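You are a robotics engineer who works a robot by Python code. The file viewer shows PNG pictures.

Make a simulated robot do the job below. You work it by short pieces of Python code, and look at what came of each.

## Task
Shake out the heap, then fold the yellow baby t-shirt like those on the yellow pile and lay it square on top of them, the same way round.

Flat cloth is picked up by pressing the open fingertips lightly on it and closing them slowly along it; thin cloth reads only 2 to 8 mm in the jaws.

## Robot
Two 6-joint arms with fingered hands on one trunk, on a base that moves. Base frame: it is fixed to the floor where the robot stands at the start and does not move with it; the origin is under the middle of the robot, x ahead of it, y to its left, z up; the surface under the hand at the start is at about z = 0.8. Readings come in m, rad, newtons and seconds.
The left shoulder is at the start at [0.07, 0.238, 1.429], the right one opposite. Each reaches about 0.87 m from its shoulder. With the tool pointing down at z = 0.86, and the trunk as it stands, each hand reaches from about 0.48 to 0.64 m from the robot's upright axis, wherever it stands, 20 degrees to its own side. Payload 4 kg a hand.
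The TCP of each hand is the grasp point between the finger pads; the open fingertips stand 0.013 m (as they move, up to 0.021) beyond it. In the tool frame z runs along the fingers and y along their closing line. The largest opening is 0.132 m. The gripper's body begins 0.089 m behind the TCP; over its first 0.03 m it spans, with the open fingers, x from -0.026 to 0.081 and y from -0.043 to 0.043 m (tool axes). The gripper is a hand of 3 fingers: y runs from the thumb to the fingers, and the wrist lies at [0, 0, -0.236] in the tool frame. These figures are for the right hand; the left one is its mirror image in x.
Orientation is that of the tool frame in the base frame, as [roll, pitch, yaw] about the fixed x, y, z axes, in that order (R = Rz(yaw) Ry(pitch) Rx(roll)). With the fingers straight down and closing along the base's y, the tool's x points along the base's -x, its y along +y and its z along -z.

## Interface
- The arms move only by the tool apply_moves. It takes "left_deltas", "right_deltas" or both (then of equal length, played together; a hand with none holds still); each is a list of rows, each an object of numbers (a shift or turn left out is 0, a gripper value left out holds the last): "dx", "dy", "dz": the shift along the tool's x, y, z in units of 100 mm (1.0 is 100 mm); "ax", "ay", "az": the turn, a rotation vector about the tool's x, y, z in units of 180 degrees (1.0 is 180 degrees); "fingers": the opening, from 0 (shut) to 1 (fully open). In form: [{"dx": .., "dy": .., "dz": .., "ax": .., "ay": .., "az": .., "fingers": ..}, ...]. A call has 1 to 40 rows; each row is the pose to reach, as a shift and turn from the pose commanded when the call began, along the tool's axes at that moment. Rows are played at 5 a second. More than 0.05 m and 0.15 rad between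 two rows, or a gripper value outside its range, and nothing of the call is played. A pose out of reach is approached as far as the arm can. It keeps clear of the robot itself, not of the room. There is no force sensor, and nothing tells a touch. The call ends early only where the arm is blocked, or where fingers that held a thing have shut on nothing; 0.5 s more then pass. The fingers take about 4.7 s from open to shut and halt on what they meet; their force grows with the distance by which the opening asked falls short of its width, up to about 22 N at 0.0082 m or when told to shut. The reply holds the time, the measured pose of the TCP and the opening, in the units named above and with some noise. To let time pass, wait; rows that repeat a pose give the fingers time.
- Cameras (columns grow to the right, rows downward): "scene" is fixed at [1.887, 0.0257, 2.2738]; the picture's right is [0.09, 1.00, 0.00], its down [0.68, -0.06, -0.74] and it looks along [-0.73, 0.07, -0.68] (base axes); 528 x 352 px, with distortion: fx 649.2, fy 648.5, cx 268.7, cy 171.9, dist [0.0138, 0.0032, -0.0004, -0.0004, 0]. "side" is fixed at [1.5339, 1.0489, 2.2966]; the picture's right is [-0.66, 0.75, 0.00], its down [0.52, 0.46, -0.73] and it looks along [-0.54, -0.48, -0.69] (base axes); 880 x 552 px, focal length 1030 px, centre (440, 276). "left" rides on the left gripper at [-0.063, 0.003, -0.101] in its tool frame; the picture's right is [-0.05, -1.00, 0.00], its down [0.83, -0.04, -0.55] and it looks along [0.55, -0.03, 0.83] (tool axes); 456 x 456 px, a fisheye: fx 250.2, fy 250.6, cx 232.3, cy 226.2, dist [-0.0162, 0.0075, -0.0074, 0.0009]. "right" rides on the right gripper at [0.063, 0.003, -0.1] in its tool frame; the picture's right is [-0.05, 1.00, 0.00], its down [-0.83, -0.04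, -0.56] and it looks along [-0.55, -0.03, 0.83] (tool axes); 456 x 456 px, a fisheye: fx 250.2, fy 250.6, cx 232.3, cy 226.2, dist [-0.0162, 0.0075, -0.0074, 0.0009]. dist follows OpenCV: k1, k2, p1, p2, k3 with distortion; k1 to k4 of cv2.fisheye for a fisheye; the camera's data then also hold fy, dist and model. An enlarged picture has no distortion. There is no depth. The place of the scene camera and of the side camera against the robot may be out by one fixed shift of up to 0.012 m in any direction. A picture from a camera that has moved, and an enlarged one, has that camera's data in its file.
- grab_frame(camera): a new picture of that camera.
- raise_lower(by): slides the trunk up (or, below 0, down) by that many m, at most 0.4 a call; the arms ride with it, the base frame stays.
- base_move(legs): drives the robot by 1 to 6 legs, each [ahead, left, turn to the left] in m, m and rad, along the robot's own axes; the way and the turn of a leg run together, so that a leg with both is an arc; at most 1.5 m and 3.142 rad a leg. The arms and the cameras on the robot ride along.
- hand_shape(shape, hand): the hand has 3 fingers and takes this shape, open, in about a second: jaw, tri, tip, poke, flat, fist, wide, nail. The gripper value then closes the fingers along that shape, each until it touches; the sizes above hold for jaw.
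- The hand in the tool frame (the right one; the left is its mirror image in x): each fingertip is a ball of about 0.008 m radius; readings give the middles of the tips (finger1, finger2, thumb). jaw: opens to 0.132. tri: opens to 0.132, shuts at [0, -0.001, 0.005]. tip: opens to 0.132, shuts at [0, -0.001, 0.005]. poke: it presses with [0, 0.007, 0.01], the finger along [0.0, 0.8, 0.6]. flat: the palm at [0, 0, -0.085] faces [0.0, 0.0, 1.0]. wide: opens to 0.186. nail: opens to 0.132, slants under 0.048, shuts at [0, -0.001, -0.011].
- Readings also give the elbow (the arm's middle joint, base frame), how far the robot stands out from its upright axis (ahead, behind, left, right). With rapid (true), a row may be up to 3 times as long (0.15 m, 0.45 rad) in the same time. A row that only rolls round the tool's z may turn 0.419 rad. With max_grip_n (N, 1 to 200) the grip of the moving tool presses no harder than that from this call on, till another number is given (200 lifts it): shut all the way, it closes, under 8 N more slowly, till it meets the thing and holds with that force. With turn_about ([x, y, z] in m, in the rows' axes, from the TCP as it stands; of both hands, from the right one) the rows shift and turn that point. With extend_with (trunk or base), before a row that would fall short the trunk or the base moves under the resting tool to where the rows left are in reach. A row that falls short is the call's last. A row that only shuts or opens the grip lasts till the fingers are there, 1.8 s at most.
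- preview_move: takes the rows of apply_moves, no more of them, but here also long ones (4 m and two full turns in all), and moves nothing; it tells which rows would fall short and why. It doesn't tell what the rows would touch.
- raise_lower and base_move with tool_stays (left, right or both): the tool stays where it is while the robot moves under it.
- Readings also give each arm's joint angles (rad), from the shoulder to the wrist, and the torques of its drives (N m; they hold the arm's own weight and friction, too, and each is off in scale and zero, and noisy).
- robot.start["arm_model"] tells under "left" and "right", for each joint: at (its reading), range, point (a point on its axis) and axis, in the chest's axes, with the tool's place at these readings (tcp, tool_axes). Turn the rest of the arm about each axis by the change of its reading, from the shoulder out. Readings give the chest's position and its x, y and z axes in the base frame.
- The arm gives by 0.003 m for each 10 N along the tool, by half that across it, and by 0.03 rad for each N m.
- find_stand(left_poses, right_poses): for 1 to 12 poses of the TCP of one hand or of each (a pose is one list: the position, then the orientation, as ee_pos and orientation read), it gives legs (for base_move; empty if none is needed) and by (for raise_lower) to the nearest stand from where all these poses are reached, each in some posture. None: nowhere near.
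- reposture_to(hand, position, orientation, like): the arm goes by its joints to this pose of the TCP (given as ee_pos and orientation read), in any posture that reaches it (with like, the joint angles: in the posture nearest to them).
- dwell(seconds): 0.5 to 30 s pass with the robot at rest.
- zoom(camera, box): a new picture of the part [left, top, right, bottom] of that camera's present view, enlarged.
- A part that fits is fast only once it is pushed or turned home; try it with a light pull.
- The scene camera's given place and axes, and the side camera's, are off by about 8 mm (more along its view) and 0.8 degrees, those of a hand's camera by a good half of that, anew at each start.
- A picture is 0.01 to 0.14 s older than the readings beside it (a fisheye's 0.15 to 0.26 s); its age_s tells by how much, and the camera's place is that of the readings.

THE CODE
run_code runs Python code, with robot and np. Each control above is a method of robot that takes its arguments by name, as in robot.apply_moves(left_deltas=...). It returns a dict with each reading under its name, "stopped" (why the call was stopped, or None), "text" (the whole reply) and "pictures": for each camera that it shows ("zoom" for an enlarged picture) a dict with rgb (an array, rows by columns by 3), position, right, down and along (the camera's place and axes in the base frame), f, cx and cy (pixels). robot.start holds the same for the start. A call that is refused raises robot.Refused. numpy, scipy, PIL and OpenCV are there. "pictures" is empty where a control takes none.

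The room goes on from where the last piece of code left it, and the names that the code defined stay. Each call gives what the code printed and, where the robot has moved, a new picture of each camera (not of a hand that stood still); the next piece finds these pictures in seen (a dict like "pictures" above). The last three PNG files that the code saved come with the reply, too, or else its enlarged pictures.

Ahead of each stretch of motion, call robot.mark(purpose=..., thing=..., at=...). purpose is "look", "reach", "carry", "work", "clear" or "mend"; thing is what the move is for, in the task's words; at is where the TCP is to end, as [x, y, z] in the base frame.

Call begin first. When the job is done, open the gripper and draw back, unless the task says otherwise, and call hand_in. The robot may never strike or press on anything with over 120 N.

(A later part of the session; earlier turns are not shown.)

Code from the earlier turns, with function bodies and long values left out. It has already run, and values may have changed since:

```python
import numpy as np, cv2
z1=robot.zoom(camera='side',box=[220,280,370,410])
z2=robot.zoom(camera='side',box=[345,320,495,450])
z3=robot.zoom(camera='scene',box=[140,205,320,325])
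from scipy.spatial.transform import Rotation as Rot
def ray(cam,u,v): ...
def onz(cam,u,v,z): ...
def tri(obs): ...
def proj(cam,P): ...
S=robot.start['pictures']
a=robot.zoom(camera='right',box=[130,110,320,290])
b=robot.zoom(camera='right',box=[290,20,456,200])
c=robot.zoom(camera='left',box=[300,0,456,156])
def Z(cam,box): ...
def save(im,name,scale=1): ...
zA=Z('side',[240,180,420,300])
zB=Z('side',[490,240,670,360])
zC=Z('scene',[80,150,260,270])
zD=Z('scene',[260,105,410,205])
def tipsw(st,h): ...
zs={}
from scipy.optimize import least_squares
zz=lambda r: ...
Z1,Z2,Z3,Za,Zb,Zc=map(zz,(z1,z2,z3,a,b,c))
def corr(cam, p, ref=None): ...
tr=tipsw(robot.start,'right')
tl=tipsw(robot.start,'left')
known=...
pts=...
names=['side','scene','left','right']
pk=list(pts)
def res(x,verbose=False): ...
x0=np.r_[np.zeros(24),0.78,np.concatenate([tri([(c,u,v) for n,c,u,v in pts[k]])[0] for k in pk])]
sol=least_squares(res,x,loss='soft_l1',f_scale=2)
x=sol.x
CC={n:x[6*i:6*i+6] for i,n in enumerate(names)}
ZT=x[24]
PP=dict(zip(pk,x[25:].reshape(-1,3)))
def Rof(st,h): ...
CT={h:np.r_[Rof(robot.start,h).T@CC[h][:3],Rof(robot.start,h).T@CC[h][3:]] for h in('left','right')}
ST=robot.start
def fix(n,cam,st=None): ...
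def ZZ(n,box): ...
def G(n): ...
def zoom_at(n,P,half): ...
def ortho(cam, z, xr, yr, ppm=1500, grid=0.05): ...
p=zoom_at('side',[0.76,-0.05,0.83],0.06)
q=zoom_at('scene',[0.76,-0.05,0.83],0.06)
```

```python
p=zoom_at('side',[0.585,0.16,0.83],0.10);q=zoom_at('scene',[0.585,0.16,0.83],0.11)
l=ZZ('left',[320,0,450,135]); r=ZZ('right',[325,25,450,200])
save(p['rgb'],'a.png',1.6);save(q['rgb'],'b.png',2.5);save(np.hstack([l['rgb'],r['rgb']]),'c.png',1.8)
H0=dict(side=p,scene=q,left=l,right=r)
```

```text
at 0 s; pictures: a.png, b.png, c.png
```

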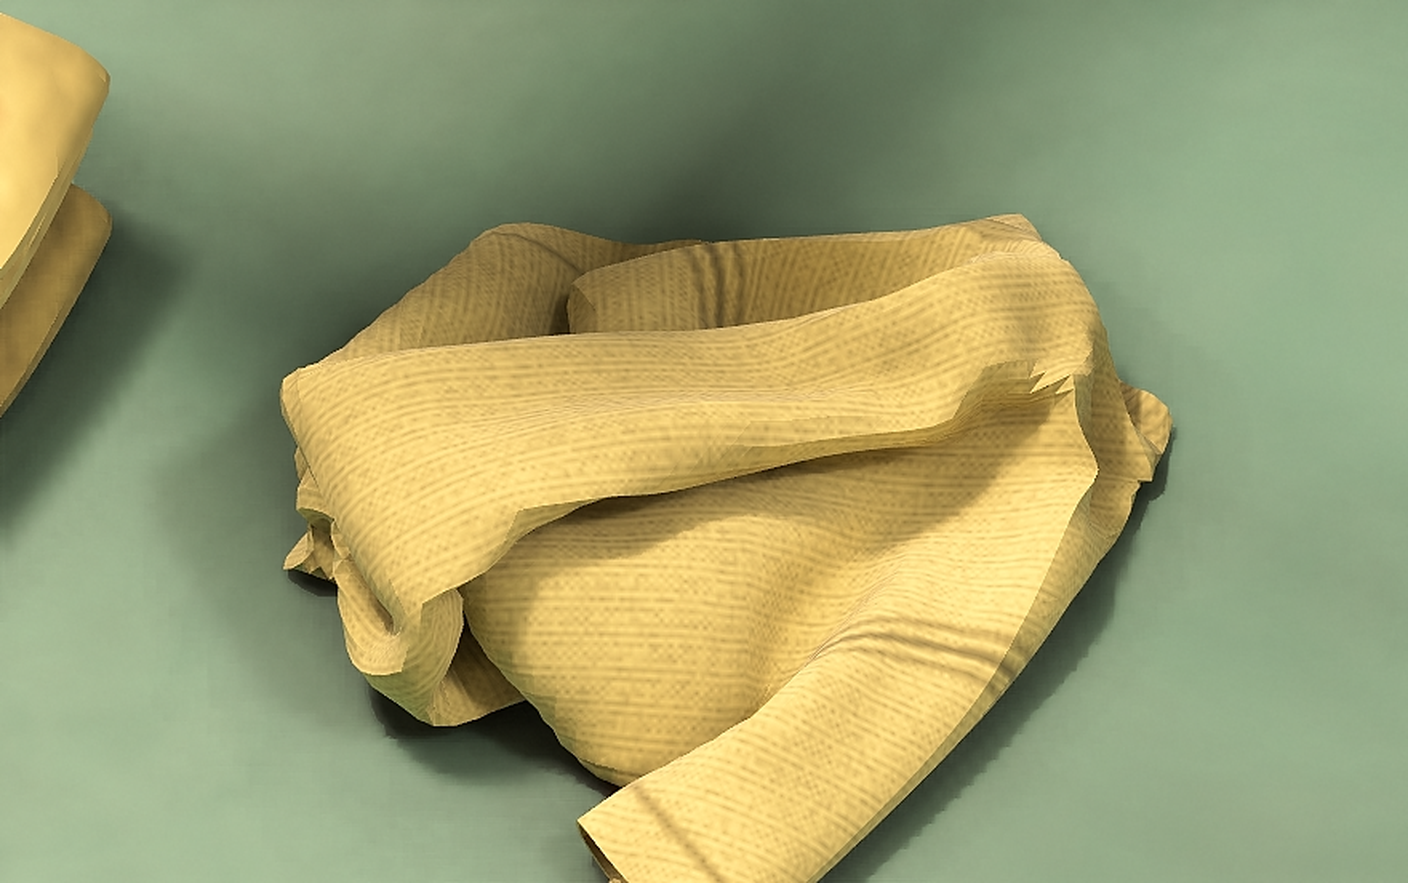

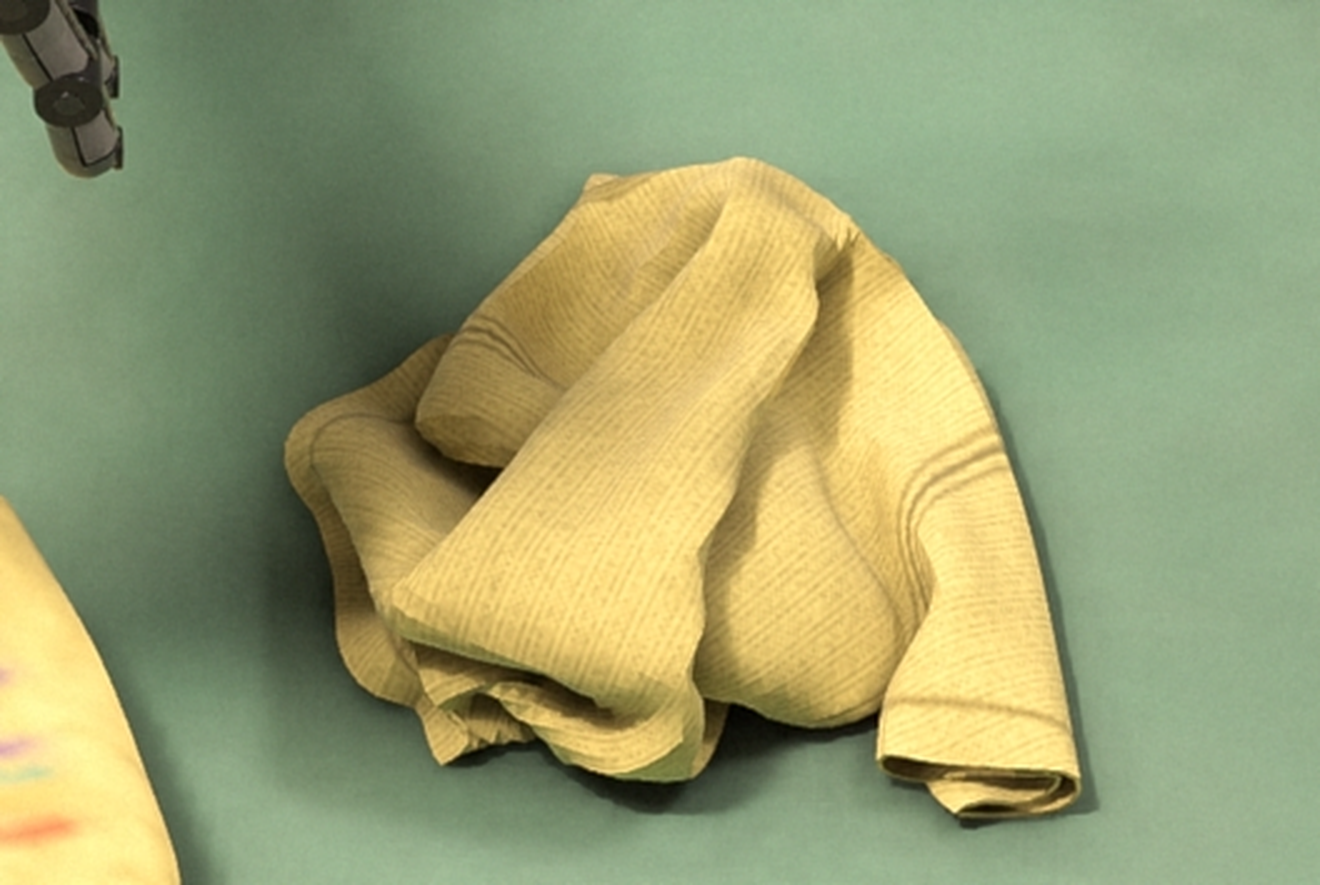

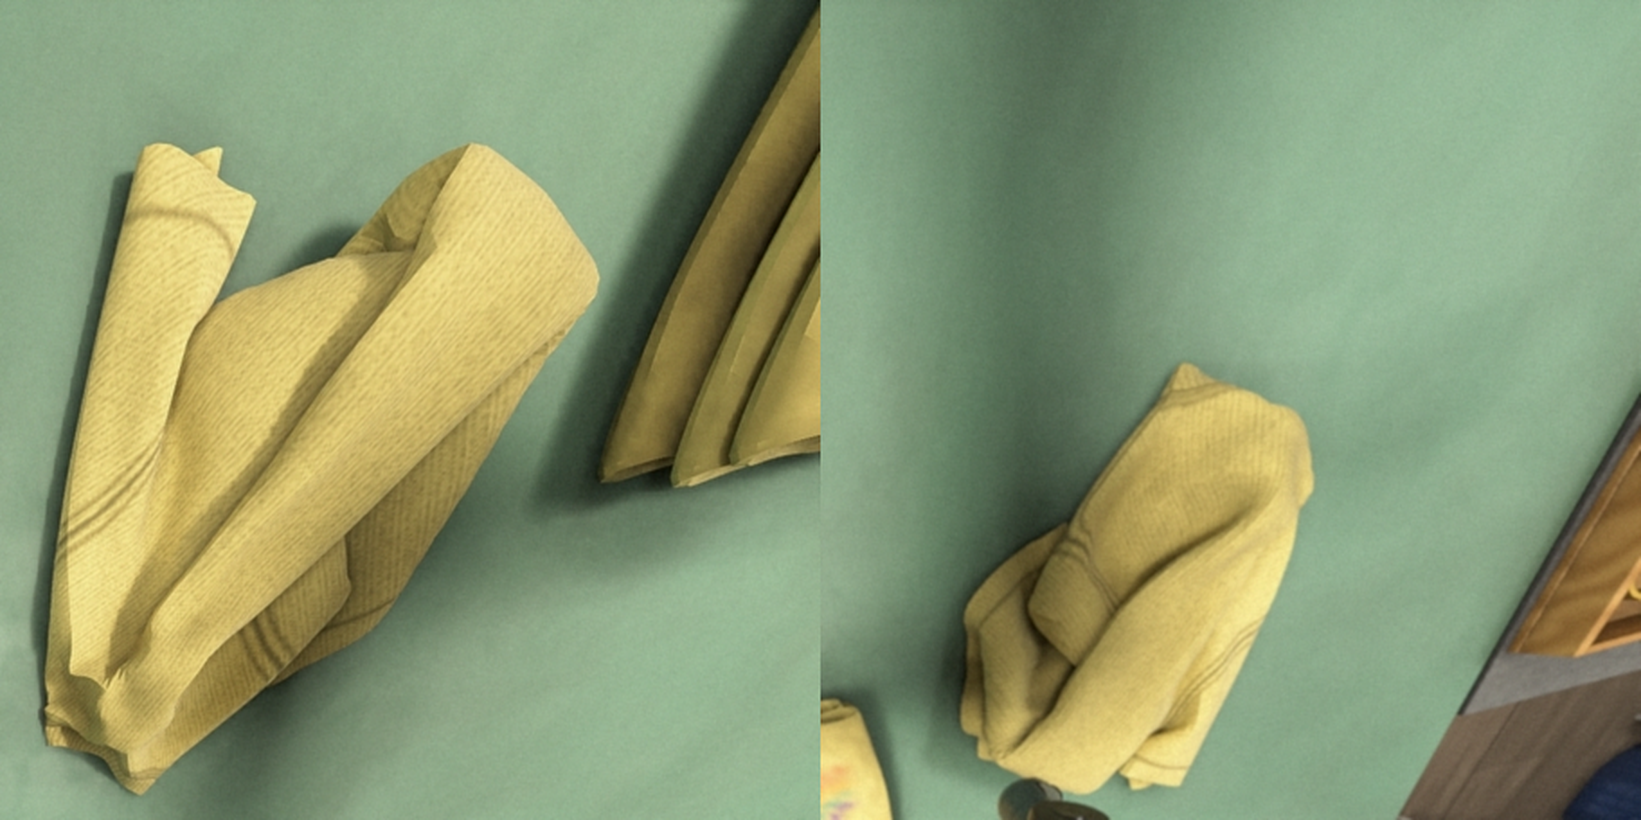

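```python
AM=robot.start['arm_model']
def rodr(ax,t):
    x,y,z=ax;K=np.array([[0,-z,y],[z,0,-x],[-y,x,0]]);return np.eye(3)+np.sin(t)*K+(1-np.cos(t))*K@K
JI=[0,1,3,4,5,6]
MOD={}
for h in('left','right'):
    m=AM[h];ta=np.array(m['tool_axes']).T;U,_,Vt=np.linalg.svd(ta)
    MOD[h]=dict(at=np.array(m['at'])[JI],lo=np.array(m['range'])[JI,0],hi=np.array(m['range'])[JI,1],pt=np.array(m['point'])[JI],ax=np.array([np.array(m['axis'][i])/np.linalg.norm(m['axis'][i]) for i in JI]),tcp=np.array(m['tcp']),R=U@Vt)
def fk(h,q):
    m=MOD[h];R=np.eye(3);t=np.zeros(3);ps=[];axs=[]
    for i in range(6):
        ps.append(R@m['pt'][i]+t);axs.append(R@m['ax'][i])
        Ri=rodr(m['ax'][i],q[i]-m['at'][i]);t=t+R@(m['pt'][i]-Ri@m['pt'][i]);R=R@Ri
    return R@m['tcp']+t,R@m['R'],np.array(ps),np.array(axs)
def rotvec(R):
    v=np.array([R[2,1]-R[1,2],R[0,2]-R[2,0],R[1,0]-R[0,1]])/2;s=np.linalg.norm(v);c=(np.trace(R)-1)/2
    if s<1e-6: return v if c>0 else Rot.from_matrix(R).as_rotvec()
    return v/s*np.arctan2(s,c)
def Rz(a): return rodr([0,0,1],a)
def ik(h,p,R,q0,chest,it=40):
    # chest=(x,y,z,heading)
    Rc=Rz(chest[3]);p=Rc.T@(np.array(p)-np.array(chest[:3]));R=Rc.T@R;m=MOD[h];q=np.array(q0,float)
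    for k in range(it):
        pp,RR,ps,axs=fk(h,q);e=np.r_[p-pp,0.3*rotvec(R@RR.T)]
        if np.linalg.norm(e)<2e-4: break
        J=np.vstack([np.cross(axs,pp-ps).T,0.3*axs.T])
        dq=J.T@np.linalg.solve(J@J.T+1e-4*np.eye(6),e);dq*=min(1,0.5/np.abs(dq).max());q=q+dq
        q[2]=max(q[2],0.03)
    mar=np.minimum(q-m['lo'],m['hi']-q)
    return q,np.linalg.norm(e),mar
def Q(st,h): return np.array(st[h+'_joint angles'])[JI]
RD=np.diag([-1.,1,-1])
def Rt(yaw,tilt=(0,0)):
    # yaw deg of closing axis from base +y; tilt = horizontal lean of the finger direction (deg toward x, toward y)
    t=np.radians(np.array(tilt,float));n=np.linalg.norm(t)
    T=np.eye(3) if n<1e-9 else rodr(np.cross([0,0,-1],[t[0]/n,t[1]/n,0]),n)
    return T@Rz(np.radians(yaw))@RD
for h in('left','right'):
    p,R,ps,_=fk(h,Q(ST,h));print(p+ST['chest position'],ST[h+'_ee_pos'])
for cz in(1.43,1.35,1.28,1.2):
  for tilt in[(0,0),(0,-20),(0,-35)]:
    print('left arm, chest z',cz,'tilt',tilt)
    for xx in np.arange(0.85,0.34,-0.05):
        s=''
        for yy in np.arange(0.3,-0.21,-0.025):
            q,e,mar=ik('left',[xx,yy,0.82],Rt(0,tilt),[0.4,0,1.2,0,-1.6,1.57],(0,0,cz,0),25)
            s+='#' if e<1e-3 and mar.min()>0.03 else ('.' if e>=1e-3 else str(int(mar.argmin())))
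        print('  %.2f'%xx,s[:12]+'|'+s[12:])
```

```text
[0.4519 0.3628 1.0354] [0.4542, 0.3632, 1.0317]
[ 0.6169 -0.0515  1.002 ] [0.619, -0.0507, 0.9986]
left arm, chest z 1.43 tilt (0, 0)
  0.85 ............|.........
  0.80 ............|.........
  0.75 ............|.........
  0.70 ............|.........
  0.65 ............|.........
  0.60 ............|.........
  0.55 ###########.|.........
  0.50 ###########1|11.......
  0.45 ##########11|11111....
  0.40 #########111|1111111..
  0.35 ########1111|11111111.
left arm, chest z 1.43 tilt (0, -20)
  0.85 ............|.........
  0.80 ............|.........
  0.75 ............|.........
  0.70 ............|.........
  0.65 ............|.........
  0.60 ............|.........
  0.55 ############|#........
  0.50 ############|###11....
  0.45 ############|#1111111.
  0.40 ############|111111111
  0.35 ############|111111111
left arm, chest z 1.43 tilt (0, -35)
  0.85 ............|.........
  0.80 ............|.........
  0.75 ............|.........
  0.70 ............|.........
  0.65 ............|.........
  0.60 ............|.........
  0.55 .......###..|.........
  0.50 ############|#####....
  0.45 ############|####1111.
  0.40 ############|###111111
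  0.35 ############|##1111111
left arm, chest z 1.35 tilt (0, 0)
  0.85 ............|.........
  0.80 ............|.........
  0.75 ............|.........
  0.70 ............|.........
  0.65 ............|.........
  0.60 ###########.|.........
  0.55 ###########1|111......
  0.50 #########111|111111...
  0.45 ########1111|11111111.
  0.40 #######11111|111111111
  0.35 #######11111|111111111
left arm, chest z 1.35 tilt (0, -20)
  0.85 ............|.........
  0.80 ............|.........
  0.75 ............|.........
  0.70 ............|.........
  0.65 ............|.........
  0.60 ############|#........
  0.55 ############|##1111...
  0.50 ############|#1111111.
  0.45 ############|111111111
  0.40 ###########1|111111111
  0.35 ##########11|111111111
left arm, chest z 1.35 tilt (0, -35)
  0.85 ............|.........
  0.80 ............|.........
  0.75 ............|.........
  0.70 ............|.........
  0.65 ............|.........
  0.60 ....########|#........
  0.55 ############|#####1...
  0.50 ############|####11111
  0.45 ############|###111111
  0.40 ############|##1111111
  0.35 ############|#11111111
left arm, chest z 1.28 tilt (0, 0)
  0.85 ............|.........
  0.80 ............|.........
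  0.75 ............|.........
  0.70 ............|.........
  0.65 ########....|.........
  0.60 ###########1|11.......
  0.55 ##########11|11111....
  0.50 ########1111|11111111.
  0.45 #######11111|111111111
  0.40 ######111111|111111111
  0.35 ######111111|111111111
left arm, chest z 1.28 tilt (0, -20)
  0.85 ............|.........
  0.80 ............|.........
  0.75 ............|.........
  0.70 ............|.........
  0.65 ..#########.|.........
  0.60 ############|###11....
  0.55 ############|#1111111.
  0.50 ############|111111111
  0.45 ###########1|111111111
  0.40 ##########11|111111111
  0.35 #########111|111111111
left arm, chest z 1.28 tilt (0, -35)
  0.85 ............|.........
  0.80 ............|.........
  0.75 ............|.........
  0.70 ............|.........
  0.65 ............|.........
  0.60 ############|######...
  0.55 ############|####11111
  0.50 ############|##1111111
  0.45 ############|#11111111
  0.40 ############|111111111
  0.35 ############|111111111
left arm, chest z 1.2 tilt (0, 0)
  0.85 ............|.........
  0.80 ............|.........
  0.75 ............|.........
  0.70 ............|.........
  0.65 ############|.........
  0.60 ##########11|1111.....
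  0.55 44444444#111|1111111..
  0.50 444444441111|111111111
  0.45 444444441111|111111111
  0.40 444444411111|111111111
  0.35 44444411111.|.........
left arm, chest z 1.2 tilt (0, -20)
  0.85 ............|.........
  0.80 ............|.........
  0.75 ............|.........
  0.70 ............|.........
  0.65 ############|###......
  0.60 ############|##11111..
  0.55 ############|111111111
  0.50 ##4444444441|111111111
  0.45 ##4444444441|111111111
  0.40 ###444444411|111111111
  0.35 ####44444111|111......
left arm, chest z 1.2 tilt (0, -35)
  0.85 ............|.........
  0.80 ............|.........
  0.75 ............|.........
  0.70 ............|.........
  0.65 .###########|####.....
  0.60 ############|####1111.
  0.55 ############|###111111
  0.50 ############|#11111111
  0.45 #########44#|111111111
  0.40 ########4444|111111111
  0.35 ########4441|1111111..
at 0 s; pictures: none, as the robot has not moved
```

```python
def T(*obs):
    p,e=tri(obs);return p,np.round(np.array(e)*1000,1)
sd=lambda u,v:(H0['side'],u/1.6,v/1.6); sc=lambda u,v:(H0['scene'],u/2.5,v/2.5); lf=lambda u,v:(H0['left'],u/1.8,v/1.8); rt=lambda u,v:(H0['right'],u/1.8-456,v/1.8)
print('nose',T(sd(572,285),sc(418,415),rt(1030,595),lf(350,590)))
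print('seam2 top',T(sd(720,250),sc(490,330),rt(1078,550),lf(268,660)))
print('apex',T(sd(1060,378),sc(845,238),lf(112,682)))
print('ridge end R',T(sd(285,378),sc(392,592),lf(598,280),rt(1000,760)))
print('ridge end L',T(sd(425,605),sc(690,680),lf(472,145)))
print('seam1 outer',T(sd(1010,650),sc(998,442),lf(62,540)))
print('seam1 inner',T(sd(860,635),sc(912,500),lf(152,462)))
print('cuff inner',T(sd(580,820),sc(880,757),lf(255,198)))
print('hem bump',T(sd(505,230),sc(315,430),lf(385,605)))
def gray(c): 
    g=cv2.cvtColor(np.ascontiguousarray(c['rgb']).astype(np.uint8),cv2.COLOR_RGB2GRAY).astype(np.float32);return np.log(g+5)
def sweep(cams,xr,yr,zs_,ppm=1500,win=9,hp=3):
    xs=np.arange(xr[1],xr[0],-1/ppm);ys=np.arange(yr[1],yr[0],-1/ppm);X,Y=np.meshgrid(xs,ys,indexing='ij')
    gs=[gray(c) for c in cams];sc_=[]
    for z in zs_:
        P=np.stack([X,Y,np.full_like(X,z)],-1).reshape(-1,3);ims=[]
        for c,g in zip(cams,gs):
            uv=proj(c,P).reshape(*X.shape,2).astype(np.float32);im=cv2.remap(g,uv[...,0],uv[...,1],cv2.INTER_LINEAR,borderMode=cv2.BORDER_REPLICATE)
            im=cv2.GaussianBlur(im,(0,0),1.0);im=im-cv2.GaussianBlur(im,(0,0),hp);im/=np.sqrt(cv2.GaussianBlur(im*im,(0,0),win)+2e-5);ims.append(im)
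        s=0;n=0
        for i in range(len(ims)):
            for j in range(i): s=s+cv2.GaussianBlur(ims[i]*ims[j],(0,0),win);n+=1
        sc_.append(s/n)
    sc_=np.array(sc_);return np.array(zs_)[sc_.argmax(0)],sc_.max(0)
Hm,Cf=sweep([H0['side'],H0['scene'],H0['left']],(0.44,0.72),(0.02,0.28),np.arange(0.80,0.89,0.001),2000,8,4)
col=cv2.applyColorMap(np.clip((Hm-0.8)/0.09*255,0,255).astype(np.uint8),cv2.COLORMAP_JET)[...,::-1]*np.clip(Cf*4,0,1)[...,None]
save(np.hstack([col,ortho(H0['left'],0.835,(0.44,0.72),(0.02,0.28),2000),ortho(H0['scene'],0.835,(0.44,0.72),(0.02,0.28),2000)]),'a.png')
```

```text
nose (array([0.5638, 0.0995, 0.8218]), array([0.9, 2.5, 5.5, 5.1]))
seam2 top (array([0.5375, 0.1204, 0.8222]), array([3. , 2.3, 3.8, 3. ]))
apex (array([0.5247, 0.2131, 0.839 ]), array([1.3, 1.3, 0.8]))
ridge end R (array([0.6473, 0.0902, 0.8506]), array([0.2, 1.4, 2.6, 1.8]))
ridge end L (array([0.674 , 0.1582, 0.848 ]), array([1.1, 2.4, 1.7]))
seam1 outer (array([0.5799, 0.2474, 0.819 ]), array([1.4, 1.1, 1.4]))
seam1 inner (array([0.6044, 0.222 , 0.8276]), array([2.2, 1.3, 1.5]))
cuff inner (array([0.6767, 0.2063, 0.8162]), array([0.9, 0.8, 0.4]))
hem bump (array([0.5637, 0.0762, 0.8213]), array([1.3, 0.9, 0.6]))
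at 0 s; pictures: a.png
```

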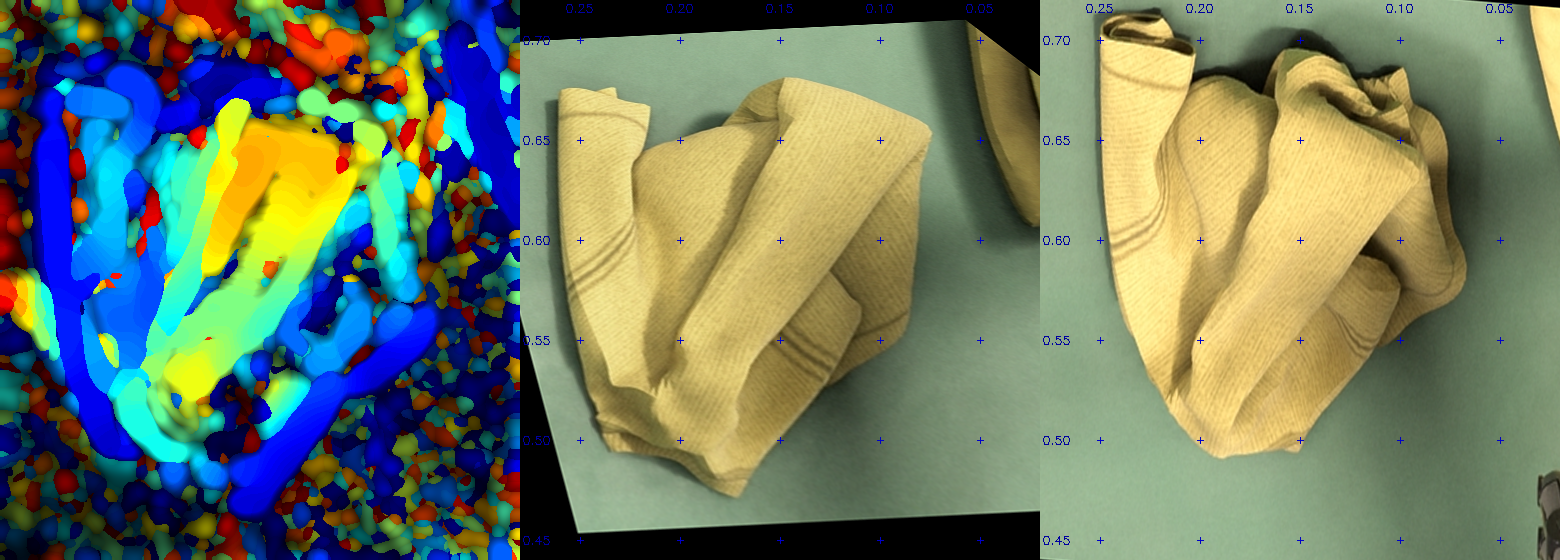

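```python
from scipy.spatial.transform import Slerp
from scipy.interpolate import PchipInterpolator
TH=np.arctan2(0.1362,0.4978); U=np.array([np.cos(TH),np.sin(TH),0]);V=np.array([-np.sin(TH),np.cos(TH),0]);O=np.array([0.457,-0.3586,0]);THd=np.degrees(TH)
def W(u,v,z=0): return O+u*U+v*V+np.array([0,0,z])
def UV(p): p=np.array(p,float);d=np.r_[p[:2],0]-O;return np.array([d@U,d@V,p[2] if len(p)>2 else 0])
CMD={};GR={'left':1.0,'right':1.0}
def upd(r):
    global ST
    ST={**ST,**{k:v for k,v in r.items() if k!='pictures'}}
    if r.get('stopped'): print('STOPPED:',r['stopped'])
    return r
def sync(hs=('left','right')):
    for h in hs: CMD[h]=(np.array(ST[h+'_ee_pos'],float),Rof(ST,h))
sync()
def chest():
    c=ST['chest position'];return (c[0],c[1],c[2],ST['robot x, y, heading'][2])
def show():
    for h in('left','right'):
        p=np.array(ST[h+'_ee_pos']);print(h,p,'uv',UV(p),'err mm',np.round((p-CMD[h][0])*1000,1),'rot',np.round(np.degrees(np.linalg.norm(rotvec(Rof(ST,h)@CMD[h][1].T))),1),'w',ST[h+'_width'],'q',np.round(Q(ST,h),2))
    print('t',ST['t'],'base',ST['robot x, y, heading'],UV(ST['robot x, y, heading'][:2])[:2],'chest z',ST['chest position'][2])
def rows(h,tr):
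    p0,R0=CMD[h];out=[]
    for p,R,g in tr:
        d=R0.T@(np.array(p)-p0)*10;a=rotvec(R0.T@R)/np.pi
        r=dict(dx=d[0],dy=d[1],dz=d[2],ax=a[0],ay=a[1],az=a[2])
        if g is not None: r['fingers']=float(np.clip(g,0,1))
        out.append({k:float(v) for k,v in r.items()})
    return out
def play(L=None,R=None,**kw):
    tr={h:t for h,t in(('left',L),('right',R)) if t is not None};n=len(next(iter(tr.values())))
    for i in range(0,n,40):
        r=upd(robot.apply_moves(**{h+'_deltas':rows(h,t[i:i+40]) for h,t in tr.items()},**kw))
        for h,t in tr.items():
            e=t[i:i+40][-1];CMD[h]=(np.array(e[0],float),e[1])
            for e in t[i:i+40]:
                if e[2] is not None: GR[h]=e[2]
        if r.get('stopped') or 'short' in r['text']: print(r['text']);sync(list(tr));return False
    return True
def prev(L=None,R=None):
    tr={h:t for h,t in(('left',L),('right',R)) if t is not None}
    print(robot.preview_move(**{h+'_deltas':rows(h,t[:40]) for h,t in tr.items()})['text'])
def path(h,wps,n,ts=None,ease=True,start=None):
    # wps: list of (p,R,g); smooth path from the commanded pose
    s0=start or (*CMD[h],GR[h]);w=[s0]+list(wps);P=np.array([np.array(x[0],float) for x in w])
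    if ts is None: ts=np.linspace(0,1,len(w))
    else: ts=np.r_[0,ts]
    t=np.arange(1,n+1)/n
    if ease: t=0.5*t+0.5*(1-np.cos(np.pi*t))/2
    t=np.clip(t,0,1);pi=PchipInterpolator(ts,P)(t);Rs=Slerp(ts,Rot.from_matrix([x[1] for x in w]))(t).as_matrix()
    gs=[];last=s0[2]
    for x in w: last=last if x[2] is None else x[2];gs.append(last)
    g=np.interp(t,ts,gs);allnone=all(x[2] is None for x in wps)
    return [(pi[i],Rs[i],None if allnone else g[i]) for i in range(n)]
def chk(h,tr,ch=None,q=None,start=None,verbose=True):
    ch=ch or chest();q=Q(ST,h) if q is None else q;pp,RR=(start or CMD[h])[:2];ms=mr=0;mm=9;me=0;mj=0;bad=[]
    for i,(p,R,g) in enumerate(tr):
        q1,e,mar=ik(h,p,R,q,ch);mj=max(mj,np.abs(q1-q).max());q=q1
        if mar.min()<mm: mm=mar.min();jm=(i,int(mar.argmin()))
        if e>1e-3 or mar.min()<0: bad.append(i)
        me=max(me,e);ms=max(ms,np.linalg.norm(p-pp));mr=max(mr,np.linalg.norm(rotvec(R@RR.T)));pp,RR=p,R
    if verbose: print(h,'n',len(tr),'step %.3f rot %.3f dq %.2f margin %.2f'%(ms,mr,mj,mm),jm,'err %.4f'%me,'bad',bad,'q',np.round(q,2))
    return q
GL=(np.array([0.548,0.236,0.822]),Rt(-170,(0+4,-20)));GRr=(np.array([0.512,0.142,0.826]),Rt(-41,(10,14)))
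for cz in(1.43,1.38,1.33):
  for bu,bv in[(-0.32,0.5),(-0.29,0.5)]:
    b=W(bu,bv);ch=(b[0],b[1],cz,TH);print(cz,bu,bv)
    for h,g,q0 in(('left',GL,[0.4,0,1.2,0,-1.6,-1.3]),('right',GRr,[0.4,0,1.2,0,-1.6,-0.7])):
        q,e,mar=ik(h,g[0],g[1],q0,ch);print('  ',h,np.round(q,2),round(e,4),round(mar.min(),2))
    for h,s in(('left',1),('right',-1)):
        for z in (1.15,1.25):
            q,e,mar=ik(h,W(0.2,0.5+s*0.11,z),Rt(THd-90,tuple((35*U-s*10*V)[:2])),[0.4,0,1.2,0,-1.6,0],ch);print('   up',z,h,np.round(q,2),round(e,4),round(mar.min(),2))
```

```text
1.43 -0.32 0.5
   left [ 0.88 -0.16  0.07  0.31 -0.95 -1.71] 0.0064 0.03
   right [ 0.18 -0.35  1.17 -0.18 -1.12 -0.5 ] 0.0001 0.05
   up 1.15 left [ 0.14 -0.58  2.2  -0.35 -1.69 -0.26] 0.0 -0.18
   up 1.25 left [ 0.41 -0.63  2.24 -0.49 -1.97 -0.29] 0.0 -0.23
   up 1.15 right [ 0.13 -0.6   2.19 -0.37 -1.68 -0.27] 0.0 -0.2
   up 1.25 right [ 0.41 -0.65  2.24 -0.52 -1.96 -0.3 ] 0.0 -0.25
1.43 -0.29 0.5
   left [ 0.55 -0.18  0.66  0.22 -1.22 -1.64] 0.0 0.22
   right [ 0.07 -0.38  1.29 -0.21 -1.14 -0.54] 0.0 0.02
   up 1.15 left [ 0.03 -0.72  2.3  -0.43 -1.65 -0.39] 0.0 -0.31
   up 1.25 left [ 0.33 -0.8   2.34 -0.65 -1.92 -0.45] 0.0 -0.4
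   up 1.15 right [ 0.03 -0.74  2.29 -0.45 -1.64 -0.41] 0.0 -0.34
   up 1.25 right [ 0.32 -0.83  2.34 -0.67 -1.9  -0.47] 0.0 -0.43
1.38 -0.32 0.5
   left [ 0.61 -0.18  0.73  0.21 -1.34 -1.61] 0.0 0.22
   right [ 0.15 -0.4   1.36 -0.22 -1.28 -0.54] 0.0 -0.0
   up 1.15 left [ 0.26 -0.62  2.23 -0.43 -1.83 -0.28] 0.0 -0.22
   up 1.25 left [ 0.58 -0.61  2.22 -0.52 -2.12 -0.26] 0.0001 -0.21
   up 1.15 right [ 0.26 -0.64  2.23 -0.45 -1.81 -0.3 ] 0.0 -0.24
   up 1.25 right [ 0.58 -0.63  2.22 -0.55 -2.1  -0.27] 0.0001 -0.23
1.38 -0.29 0.5
   left [ 0.46 -0.2   0.96  0.18 -1.43 -1.6 ] 0.0001 0.2
   right [ 0.04 -0.44  1.48 -0.26 -1.29 -0.58] 0.0 -0.04
   up 1.15 left [ 0.16 -0.78  2.33 -0.55 -1.78 -0.44] 0.0001 -0.38
   up 1.25 left [ 0.52 -0.76  2.32 -0.7  -2.09 -0.42] 0.0 -0.36
   up 1.15 right [ 0.16 -0.81  2.33 -0.57 -1.76 -0.46] 0.0001 -0.41
   up 1.25 right [ 0.51 -0.79  2.32 -0.72 -2.06 -0.44] 0.0 -0.39
1.33 -0.32 0.5
   left [ 0.56 -0.2   0.98  0.19 -1.53 -1.56] 0.0001 0.2
   right [ 0.13 -0.46  1.52 -0.27 -1.42 -0.57] 0.0 -0.06
   up 1.15 left [ 0.41 -0.63  2.24 -0.49 -1.97 -0.29] 0.0 -0.23
   up 1.25 left [ 0.76 -0.55  2.18 -0.51 -2.26 -0.21] 0.0001 -0.26
   up 1.15 right [ 0.41 -0.65  2.24 -0.52 -1.96 -0.3 ] 0.0 -0.25
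   up 1.25 right [ 0.76 -0.58  2.17 -0.53 -2.25 -0.22] 0.0001 -0.24
1.33 -0.29 0.5
   left [ 0.44 -0.22  1.16  0.16 -1.6  -1.56] 0.0 0.18
   right [ 0.03 -0.51  1.63 -0.32 -1.42 -0.62] 0.0 -0.11
   up 1.15 left [ 0.33 -0.8   2.34 -0.65 -1.92 -0.45] 0.0 -0.4
   up 1.25 left [ 0.72 -0.68  2.28 -0.69 -2.26 -0.36] 0.0 -0.28
   up 1.15 right [ 0.32 -0.83  2.34 -0.67 -1.9  -0.47] 0.0 -0.43
   up 1.25 right [ 0.71 -0.71  2.27 -0.72 -2.24 -0.37] 0.0 -0.3
at 0 s; pictures: none, as the robot has not moved
```

```python
from scipy.optimize import minimize
def best_tilt(h,p,yaw,ch,want=(0,0),q0=None,m=0.07,wt=(1,1)):
    q0=[0.4,0,1.2,0,-1.6,0] if q0 is None else q0
    st={'q':ik(h,p,Rt(yaw,want),q0,ch)[0]}
    def f(t):
        q,e,mar=ik(h,p,Rt(yaw,t),st['q'] if st['q'][2]>0.2 else q0,ch,25);mar=mar.copy();mar[2]-=0.25
        return np.sum(((t-np.array(want))*wt/30)**2)+2e3*np.sum(np.minimum(mar-m,0)**2)+1e3*max(e-3e-4,0)
    r=minimize(f,np.array(want,float),method='Nelder-Mead',options=dict(initial_simplex=np.array(want)+np.array([[0,0],[12,0],[0,12 if h=='right' else -12]]),xatol=0.5,fatol=1e-3))
    q,e,mar=ik(h,p,Rt(yaw,r.x),q0,ch);return np.round(r.x),np.round(q,2),round(e,4),round(mar.min(),2)
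for cz in(1.49,1.40):
  for z in(0.82,1.0,1.2):
    for xx in(0.42,0.5,0.6,0.7):
        print(cz,z,xx,best_tilt('left',[xx,0.11,z],-90,(0,0,cz,0)))
```

```text
1.49 0.82 0.42 (array([0., 0.]), array([ 0.12, -0.26,  1.09, -0.27, -1.24,  0.12]), np.float64(0.0001), np.float64(0.14))
1.49 0.82 0.5 (array([0., 0.]), array([ 0.49, -0.21,  0.57, -0.21, -1.09,  0.2 ]), np.float64(0.0), np.float64(0.19))
1.49 0.82 0.6 (array([27., -6.]), array([ 0.56, -0.16,  0.36, -0.12, -0.45,  0.15]), np.float64(0.0002), np.float64(0.24))
1.49 0.82 0.7 (array([46., -8.]), array([ 0.74, -0.14,  0.03, -1.42, -0.01,  1.47]), np.float64(0.0591), np.float64(-0.0))
1.49 1.0 0.42 (array([-3., -7.]), array([ 0.07, -0.33,  1.74, -0.21, -1.85, -0.02]), np.float64(0.0001), np.float64(0.07))
1.49 1.0 0.5 (array([0., 0.]), array([ 0.3 , -0.33,  1.43, -0.32, -1.74,  0.04]), np.float64(0.0), np.float64(0.07))
1.49 1.0 0.6 (array([0., 0.]), array([ 0.7 , -0.23,  0.84, -0.17, -1.55,  0.15]), np.float64(0.0001), np.float64(0.17))
1.49 1.0 0.7 (array([16., -5.]), array([ 0.95, -0.17,  0.36, -0.05, -1.03,  0.14]), np.float64(0.0001), np.float64(0.23))
1.49 1.2 0.42 (array([  8., -40.]), array([ 0.14,  0.17,  2.19,  0.96, -1.94,  0.54]), np.float64(0.0), np.float64(0.07))
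1.49 1.2 0.5 (array([ 25., -18.]), array([ 0.21, -0.33,  2.17, -0.02, -1.94, -0.01]), np.float64(0.0), np.float64(0.07))
1.49 1.2 0.6 (array([16., -3.]), array([ 0.62, -0.33,  1.59, -0.27, -1.94,  0.02]), np.float64(0.0), np.float64(0.07))
1.49 1.2 0.7 (array([ 3., -0.]), array([ 1.3 , -0.2 ,  0.36, -0.06, -1.62,  0.19]), np.float64(0.0001), np.float64(0.2))
1.4 0.82 0.42 (array([ 0., -1.]), array([ 0.03, -0.33,  1.49, -0.32, -1.53,  0.03]), np.float64(0.0001), np.float64(0.07))
1.4 0.82 0.5 (array([0., 0.]), array([ 0.32, -0.27,  1.14, -0.25, -1.47,  0.11]), np.float64(0.0), np.float64(0.14))
1.4 0.82 0.6 (array([ 3., -1.]), array([ 0.81, -0.2 ,  0.35, -0.14, -1.12,  0.2 ]), np.float64(0.0001), np.float64(0.2))
1.4 0.82 0.7 (array([38., -8.]), array([ 0.71, -0.16,  0.35, -0.08, -0.39,  0.13]), np.float64(0.0), np.float64(0.25))
1.4 1.0 0.42 (array([  9., -16.]), array([-0.01, -0.33,  2.11, -0.05, -1.94, -0.05]), np.float64(0.0), np.float64(0.07))
1.4 1.0 0.5 (array([ 6., -7.]), array([ 0.29, -0.33,  1.75, -0.21, -1.94, -0.01]), np.float64(0.0001), np.float64(0.07))
1.4 1.0 0.6 (array([0., 0.]), array([ 0.71, -0.26,  1.11, -0.2 , -1.83,  0.12]), np.float64(0.0001), np.float64(0.14))
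1.4 1.0 0.7 (array([ 8., -1.]), array([ 1.12, -0.2 ,  0.36, -0.09, -1.35,  0.19]), np.float64(0.0001), np.float64(0.21))
1.4 1.2 0.42 (array([  5., -48.]), array([ 0.34,  0.31,  2.19,  1.32, -1.94,  0.83]), np.float64(0.0002), np.float64(0.07))
1.4 1.2 0.5 (array([ 21., -40.]), array([ 0.41,  0.12,  2.14,  0.88, -1.94,  0.57]), np.float64(0.0), np.float64(0.07))
1.4 1.2 0.6 (array([ 31., -11.]), array([ 0.6 , -0.33,  1.89, -0.15, -1.94,  0.02]), np.float64(0.0), np.float64(0.07))
1.4 1.2 0.7 (array([ 3., -1.]), array([ 1.44, -0.2 ,  0.36, -0.02, -1.76,  0.19]), np.float64(0.0001), np.float64(0.2))
at 0 s; pictures: none, as the robot has not moved
```

```python
def leg_to(x,y,th):
    x0,y0,t0=ST['robot x, y, heading'];d=Rz(-t0)[:2,:2]@np.array([x-x0,y-y0]);w=th-t0
    Vm=np.eye(2) if abs(w)<1e-4 else np.array([[np.sin(w),-(1-np.cos(w))],[1-np.cos(w),np.sin(w)]])/w
    a=np.linalg.solve(Vm,d);return [float(a[0]),float(a[1]),float(w)]
def base_to(u,v,dth=0,**kw):
    b=W(u,v);r=upd(robot.base_move(legs=[leg_to(b[0],b[1],TH+np.radians(dth))],**kw));sync();return r
robot.mark(purpose='reach',thing='yellow baby t-shirt (heap), both shoulders',at=GL[0].tolist())
r=base_to(-0.305,0.52);print(r['text']);show()
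def back(g,d): return (g[0]-g[1][:,2]*d,g[1])
pl=back(GL,0.075);pr=back(GRr,0.075)
tL=path('left',[(*pl,0.42)],28);tR=path('right',[(*pr,0.42)],28)
chk('left',tL);chk('right',tR);prev(tL,tR)
```

```text
t: 1.9
left_ee_pos: [0.3725, 0.5308, 1.0312]
left_orientation: [-3.138, 0.0, -2.876]
left_width: 0.132
left_shape: jaw
left_fingertips: [[-0.0126, 0.0737, 0.0051], [0.0119, 0.0744, 0.0049], [-0.0005, -0.0752, 0.0037]]
left_joint angles: [0.201, 0.494, 0.0, 1.848, 0.541, -2.011, 1.716]
left_joint torques: [8.57, 4.77, -0.62, 5.75, -0.12, -0.05, -0.04]
left_elbow: [0.077, 0.477, 1.158]
right_ee_pos: [0.6394, 0.1744, 0.9988]
right_orientation: [-3.138, -0.002, -2.878]
right_width: 0.132
right_shape: jaw
right_fingertips: [[0.0124, 0.074, 0.0051], [-0.0117, 0.0734, 0.0038], [-0.0003, -0.0749, 0.0037]]
right_joint angles: [0.808, -0.34, 0.0, 0.815, -0.234, -1.648, -1.339]
right_joint torques: [16.81, -1.78, 0.02, 5.37, -0.06, -0.11, -0.07]
right_elbow: [0.362, 0.015, 1.242]
trunk travel left (down, up): [-0.875, 0.065]
robot x, y, heading: [0.0287, 0.0588, 0.263]
stands out: [0.66, 0.24, 0.46, 0.3]
chest position: [0.0324, 0.0641, 1.4286]
chest axes: [[0.9652, 0.2616, -0.0029], [-0.2616, 0.9652, -0.002], [0.0023, 0.0027, 1.0]]
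left [0.3725 0.5308 1.0312] uv [0.1532 0.8802 1.0312] err mm [0. 0. 0.] rot 0.0 w 0.132 q [ 0.2   0.49  1.85  0.54 -2.01  1.72]
right [0.6394 0.1744 0.9988] uv [0.3166 0.466  0.9988] err mm [0. 0. 0.] rot 0.0 w 0.132 q [ 0.81 -0.34  0.82 -0.23 -1.65 -1.34]
t 1.9 base [0.0287, 0.0588, 0.263] [-0.303   0.5156] chest z 1.4286
left n 28 step 0.016 rot 0.140 dq 0.15 margin -1.70 (27, 5) err 0.0002 bad [0, 1, 2, 3, 4, 5, 6, 7, 8, 9, 10, 11, 13, 14, 15, 16, 17, 18, 19, 20, 21, 22, 23, 24, 25, 26, 27] q [ 0.48 -0.19  1.01  0.19 -1.5   4.7 ]
right n 28 step 0.008 rot 0.047 dq 0.04 margin -0.00 (27, 1) err 0.0002 bad [25, 26, 27] q [-0.   -0.41  1.63 -0.21 -1.4  -0.63]
left hand would fall short: row 2, 3, 4, 5, 6, 7, 8, 9, 10, 11, 12, 13, 14, 15, 16, 17, 18, 19, 20, 21, 22, 23, 24, 25, 26, 27, 28 (row 2: joint 5 at its end (1 is at the shoulder); short by 0.008 m and 0.07 rad; another posture of the arm reaches the last pose; with extend_with the robot looks for a place from which the rows are in reach)
right hand would fall short: row 2, 3, 4, 5, 6, 7, 8, 9, 10, 11, 12, 13, 14, 15, 16, 17, 18, 19, 20, 21, 22, 23, 24, 25, 26, 27, 28 (row 2: the arm would meet the robot's body; short by 0.004 m and 0.017 rad; no clear posture reaches the last pose from here; it does with the base 0.0 m ahead and 0.1 to the left; it does with the tool turned by [0.332, 0.384, 0.157] rad about the base axes; with extend_with the robot looks for a place from which the rows are in reach)
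left fingertips at the last pose, as now bent (base frame): [[0.542, 0.187, 0.914], [0.566, 0.192, 0.914], [0.53, 0.328, 0.864]]
right fingertips at the last pose, as now bent (base frame): [[0.537, 0.184, 0.916], [0.555, 0.168, 0.915], [0.452, 0.069, 0.873]]
at 2 s; pictures: scene, right, left, side
```

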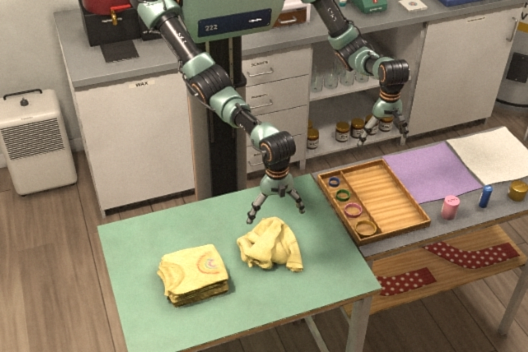

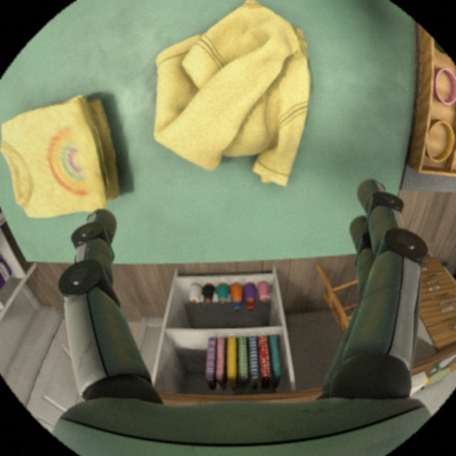

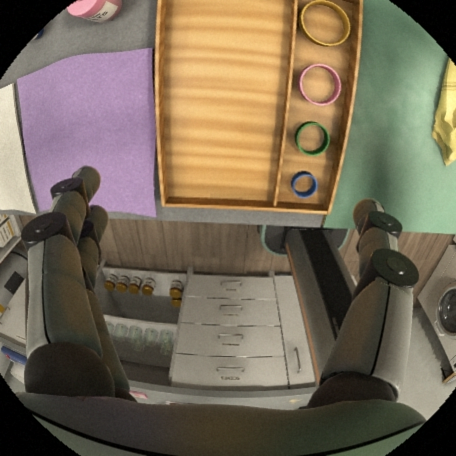

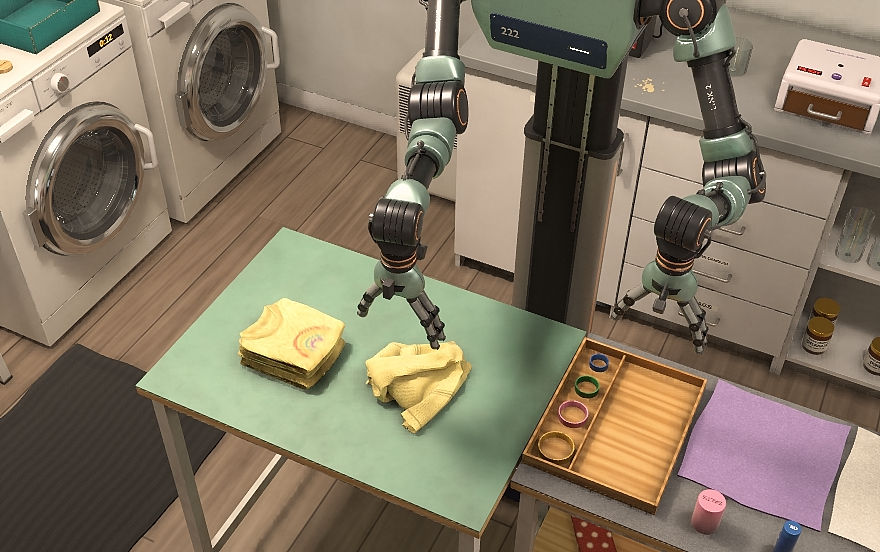

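```python
import re
r1=ZZ('right',[150,0,330,180]);save(r1['rgb'],'a.png',2)
def pose_of(h,q):
    ch=chest();p,R,_,_=fk(h,q);Rc=Rz(ch[3]);return Rc@p+np.array(ch[:3]),Rc@R
for q1 in(0.0,0.3,0.6,0.9):
    s=''
    for q2 in(-0.15,-0.2,-0.25,-0.3,-0.34,-0.38):
        p,R=pose_of('right',[q1,q2,1.2,0,-1.3,-1.0]);pm,Rm=pose_of('right',[(q1+0.8)/2,-0.1,1.1,0,-1.4,-1.1])
        t=robot.preview_move(right_deltas=rows('right',[(pm,Rm,None),(p,R,None)]))['text'].split('\n')[0]
        s+=' %.2f:%s'%(q2,'BODY' if 'body' in t else ('short' if 'fall short' in t else 'ok'))
    print(q1,s)
print(t)
```

```text
0.0  -0.15:ok -0.20:BODY -0.25:BODY -0.30:BODY -0.34:BODY -0.38:BODY
0.3  -0.15:ok -0.20:BODY -0.25:BODY -0.30:BODY -0.34:BODY -0.38:BODY
0.6  -0.15:ok -0.20:ok -0.25:ok -0.30:BODY -0.34:BODY -0.38:BODY
0.9  -0.15:ok -0.20:ok -0.25:ok -0.30:ok -0.34:ok -0.38:BODY
right hand would fall short: row 2 (row 2: the arm would meet the robot's body; short by 0.013 m and 0.017 rad; the last pose is in reach with the trunk moved by -0.05 m; with extend_with the robot looks for a place from which the rows are in reach)
at 2 s; pictures: scene, side, a.png
```

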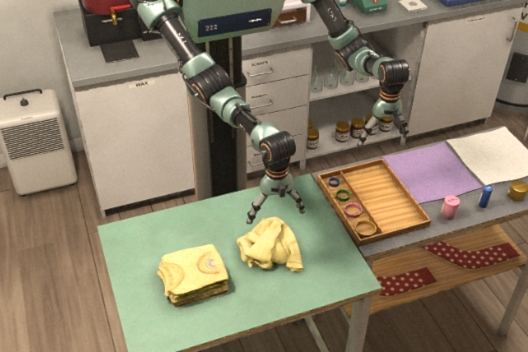

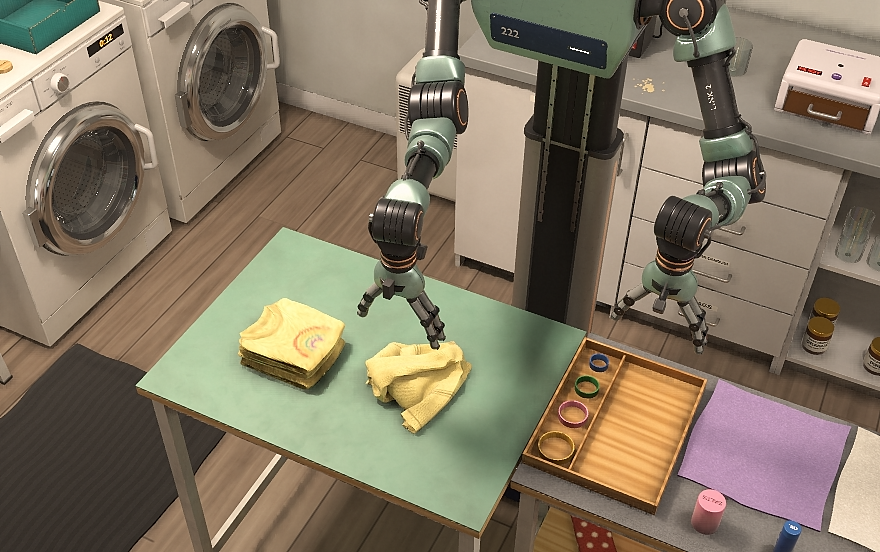

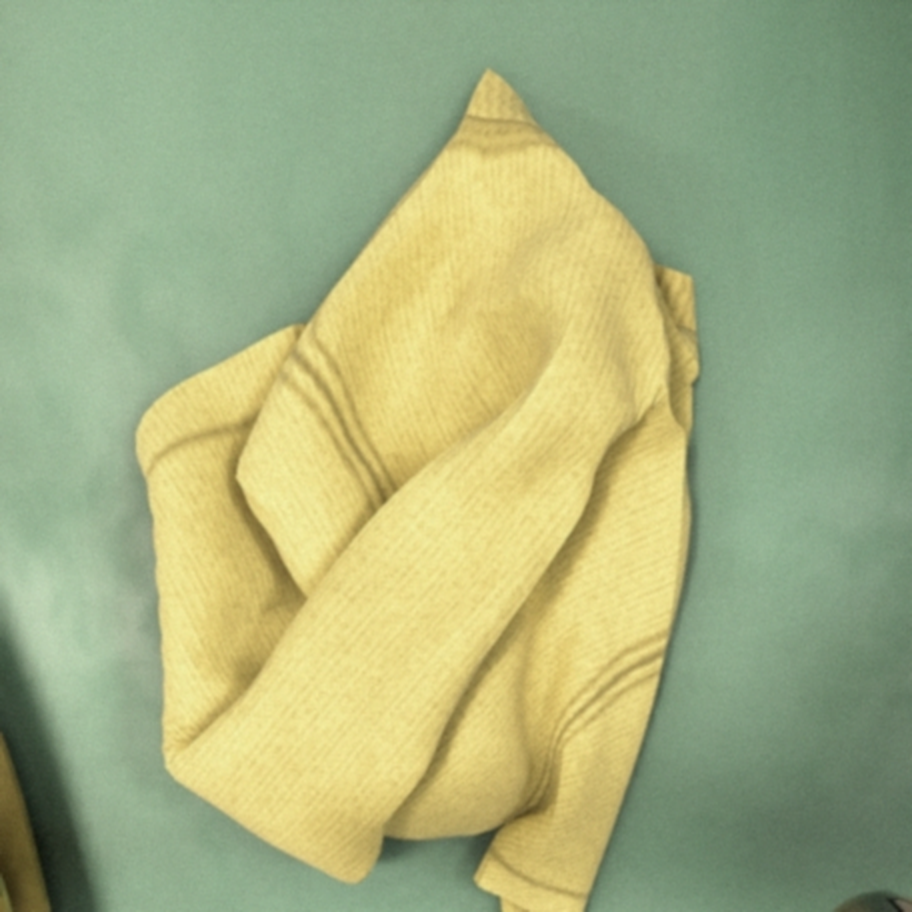

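```python
lim=[]
for q1 in(-0.4,-0.2,0.0,0.2,0.35,0.5,0.65,0.8,1.0):
    lo,hi=-0.40,0.0
    for k in range(6):
        q2=(lo+hi)/2
        p,R=pose_of('right',[q1,q2,1.2,0,-1.2,-1.0]);pm,Rm=pose_of('right',[(q1+0.8)/2,-0.05,1.1,0,-1.4,-1.1])
        t=robot.preview_move(right_deltas=rows('right',[(pm,Rm,None),(p,R,None)]))['text'].split('\n')[0]
        if 'fall short' in t: lo=q2
        else: hi=q2
    lim.append((q1,hi))
print(lim)
LIM=np.array(lim)
_ik=ik
def ik(h,p,R,q0,chest,it=40):
    q,e,mar=_ik(h,p,R,q0,chest,it);mar[1]=min(mar[1],q[1]-np.interp(q[0],LIM[:,0],LIM[:,1]));return q,e,mar
b=ST['robot x, y, heading']
for cz in(1.43,1.36,1.30):
    ch=(b[0],b[1],cz,b[2]);print(cz)
    for h,g,yaw,want,q0 in(('left',GL,-170,(0,-5),[0.4,0,1.2,0,-1.6,-1.3]),('right',GRr,-41,(3,4),[0.4,0,1.2,0,-1.6,-0.7])):
        print('  ',h,best_tilt(h,g[0],yaw,ch,want,q0,m=0.04))
    for uu in(0.2,0.3,0.38):
        print('   up',uu,best_tilt('left',W(uu,0.515+0.11,1.18),THd-90,ch,m=0.04))
```

```text
[(-0.4, 0.0), (-0.2, -0.19375), (0.0, -0.19375), (0.2, -0.1875), (0.35, -0.19375), (0.5, -0.25), (0.65, -0.30000000000000004), (0.8, -0.34375), (1.0, -0.3875)]
1.43
   left (array([ 1., -6.]), array([ 0.73, -0.28,  0.35, -0.11, -1.1 , -1.42]), np.float64(0.0001), np.float64(0.04))
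   right (array([-15.,   0.]), array([ 0.73, -0.28,  0.34, -0.09, -1.33, -0.34]), np.float64(0.0001), np.float64(0.04))
   up 0.2 (array([ 33., -19.]), array([ 0.28, -0.14,  2.21,  0.33, -1.97,  0.22]), np.float64(0.0002), np.float64(0.04))
   up 0.3 (array([23., -6.]), array([ 0.62, -0.25,  1.72, -0.04, -1.97,  0.09]), np.float64(0.0), np.float64(0.04))
   up 0.38 (array([0., 0.]), array([ 1.27, -0.21,  0.54, -0.06, -1.82,  0.19]), np.float64(0.0), np.float64(0.18))
1.36
   left (array([-7., -9.]), array([ 0.75, -0.29,  0.55, -0.06, -1.46, -1.43]), np.float64(0.0001), np.float64(0.04))
   right (array([-22.,  10.]), array([ 0.58, -0.24,  0.83,  0.12, -1.71, -0.43]), np.float64(0.0001), np.float64(0.04))
   up 0.2 (array([ 32., -32.]), array([ 0.46,  0.13,  2.15,  0.88, -1.97,  0.61]), np.float64(0.0), np.float64(0.04))
   up 0.3 (array([35., -7.]), array([ 0.64, -0.26,  1.9 ,  0.01, -1.97,  0.1 ]), np.float64(0.0), np.float64(0.04))
   up 0.38 (array([0., 0.]), array([ 1.41, -0.2 ,  0.5 , -0.03, -1.91,  0.19]), np.float64(0.0002), np.float64(0.1))
1.3
   left (array([-10., -13.]), array([ 0.73, -0.28,  0.78,  0.01, -1.71, -1.45]), np.float64(0.0), np.float64(0.04))
   right (array([-24.,  17.]), array([ 0.52, -0.22,  1.1 ,  0.25, -1.9 , -0.41]), np.float64(0.0), np.float64(0.04))
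   up 0.2 (array([ 32., -37.]), array([ 0.6 ,  0.2 ,  2.12,  1.08, -1.97,  0.77]), np.float64(0.0001), np.float64(0.04))
   up 0.3 (array([44., -7.]), array([ 0.69, -0.27,  2.  ,  0.01, -1.97,  0.11]), np.float64(0.0), np.float64(0.04))
   up 0.38 (array([20., 14.]), array([ 1.12, -0.34,  1.21, -0.42, -1.97,  0.05]), np.float64(0.0), np.float64(0.04))
at 2 s; pictures: scene, side
```

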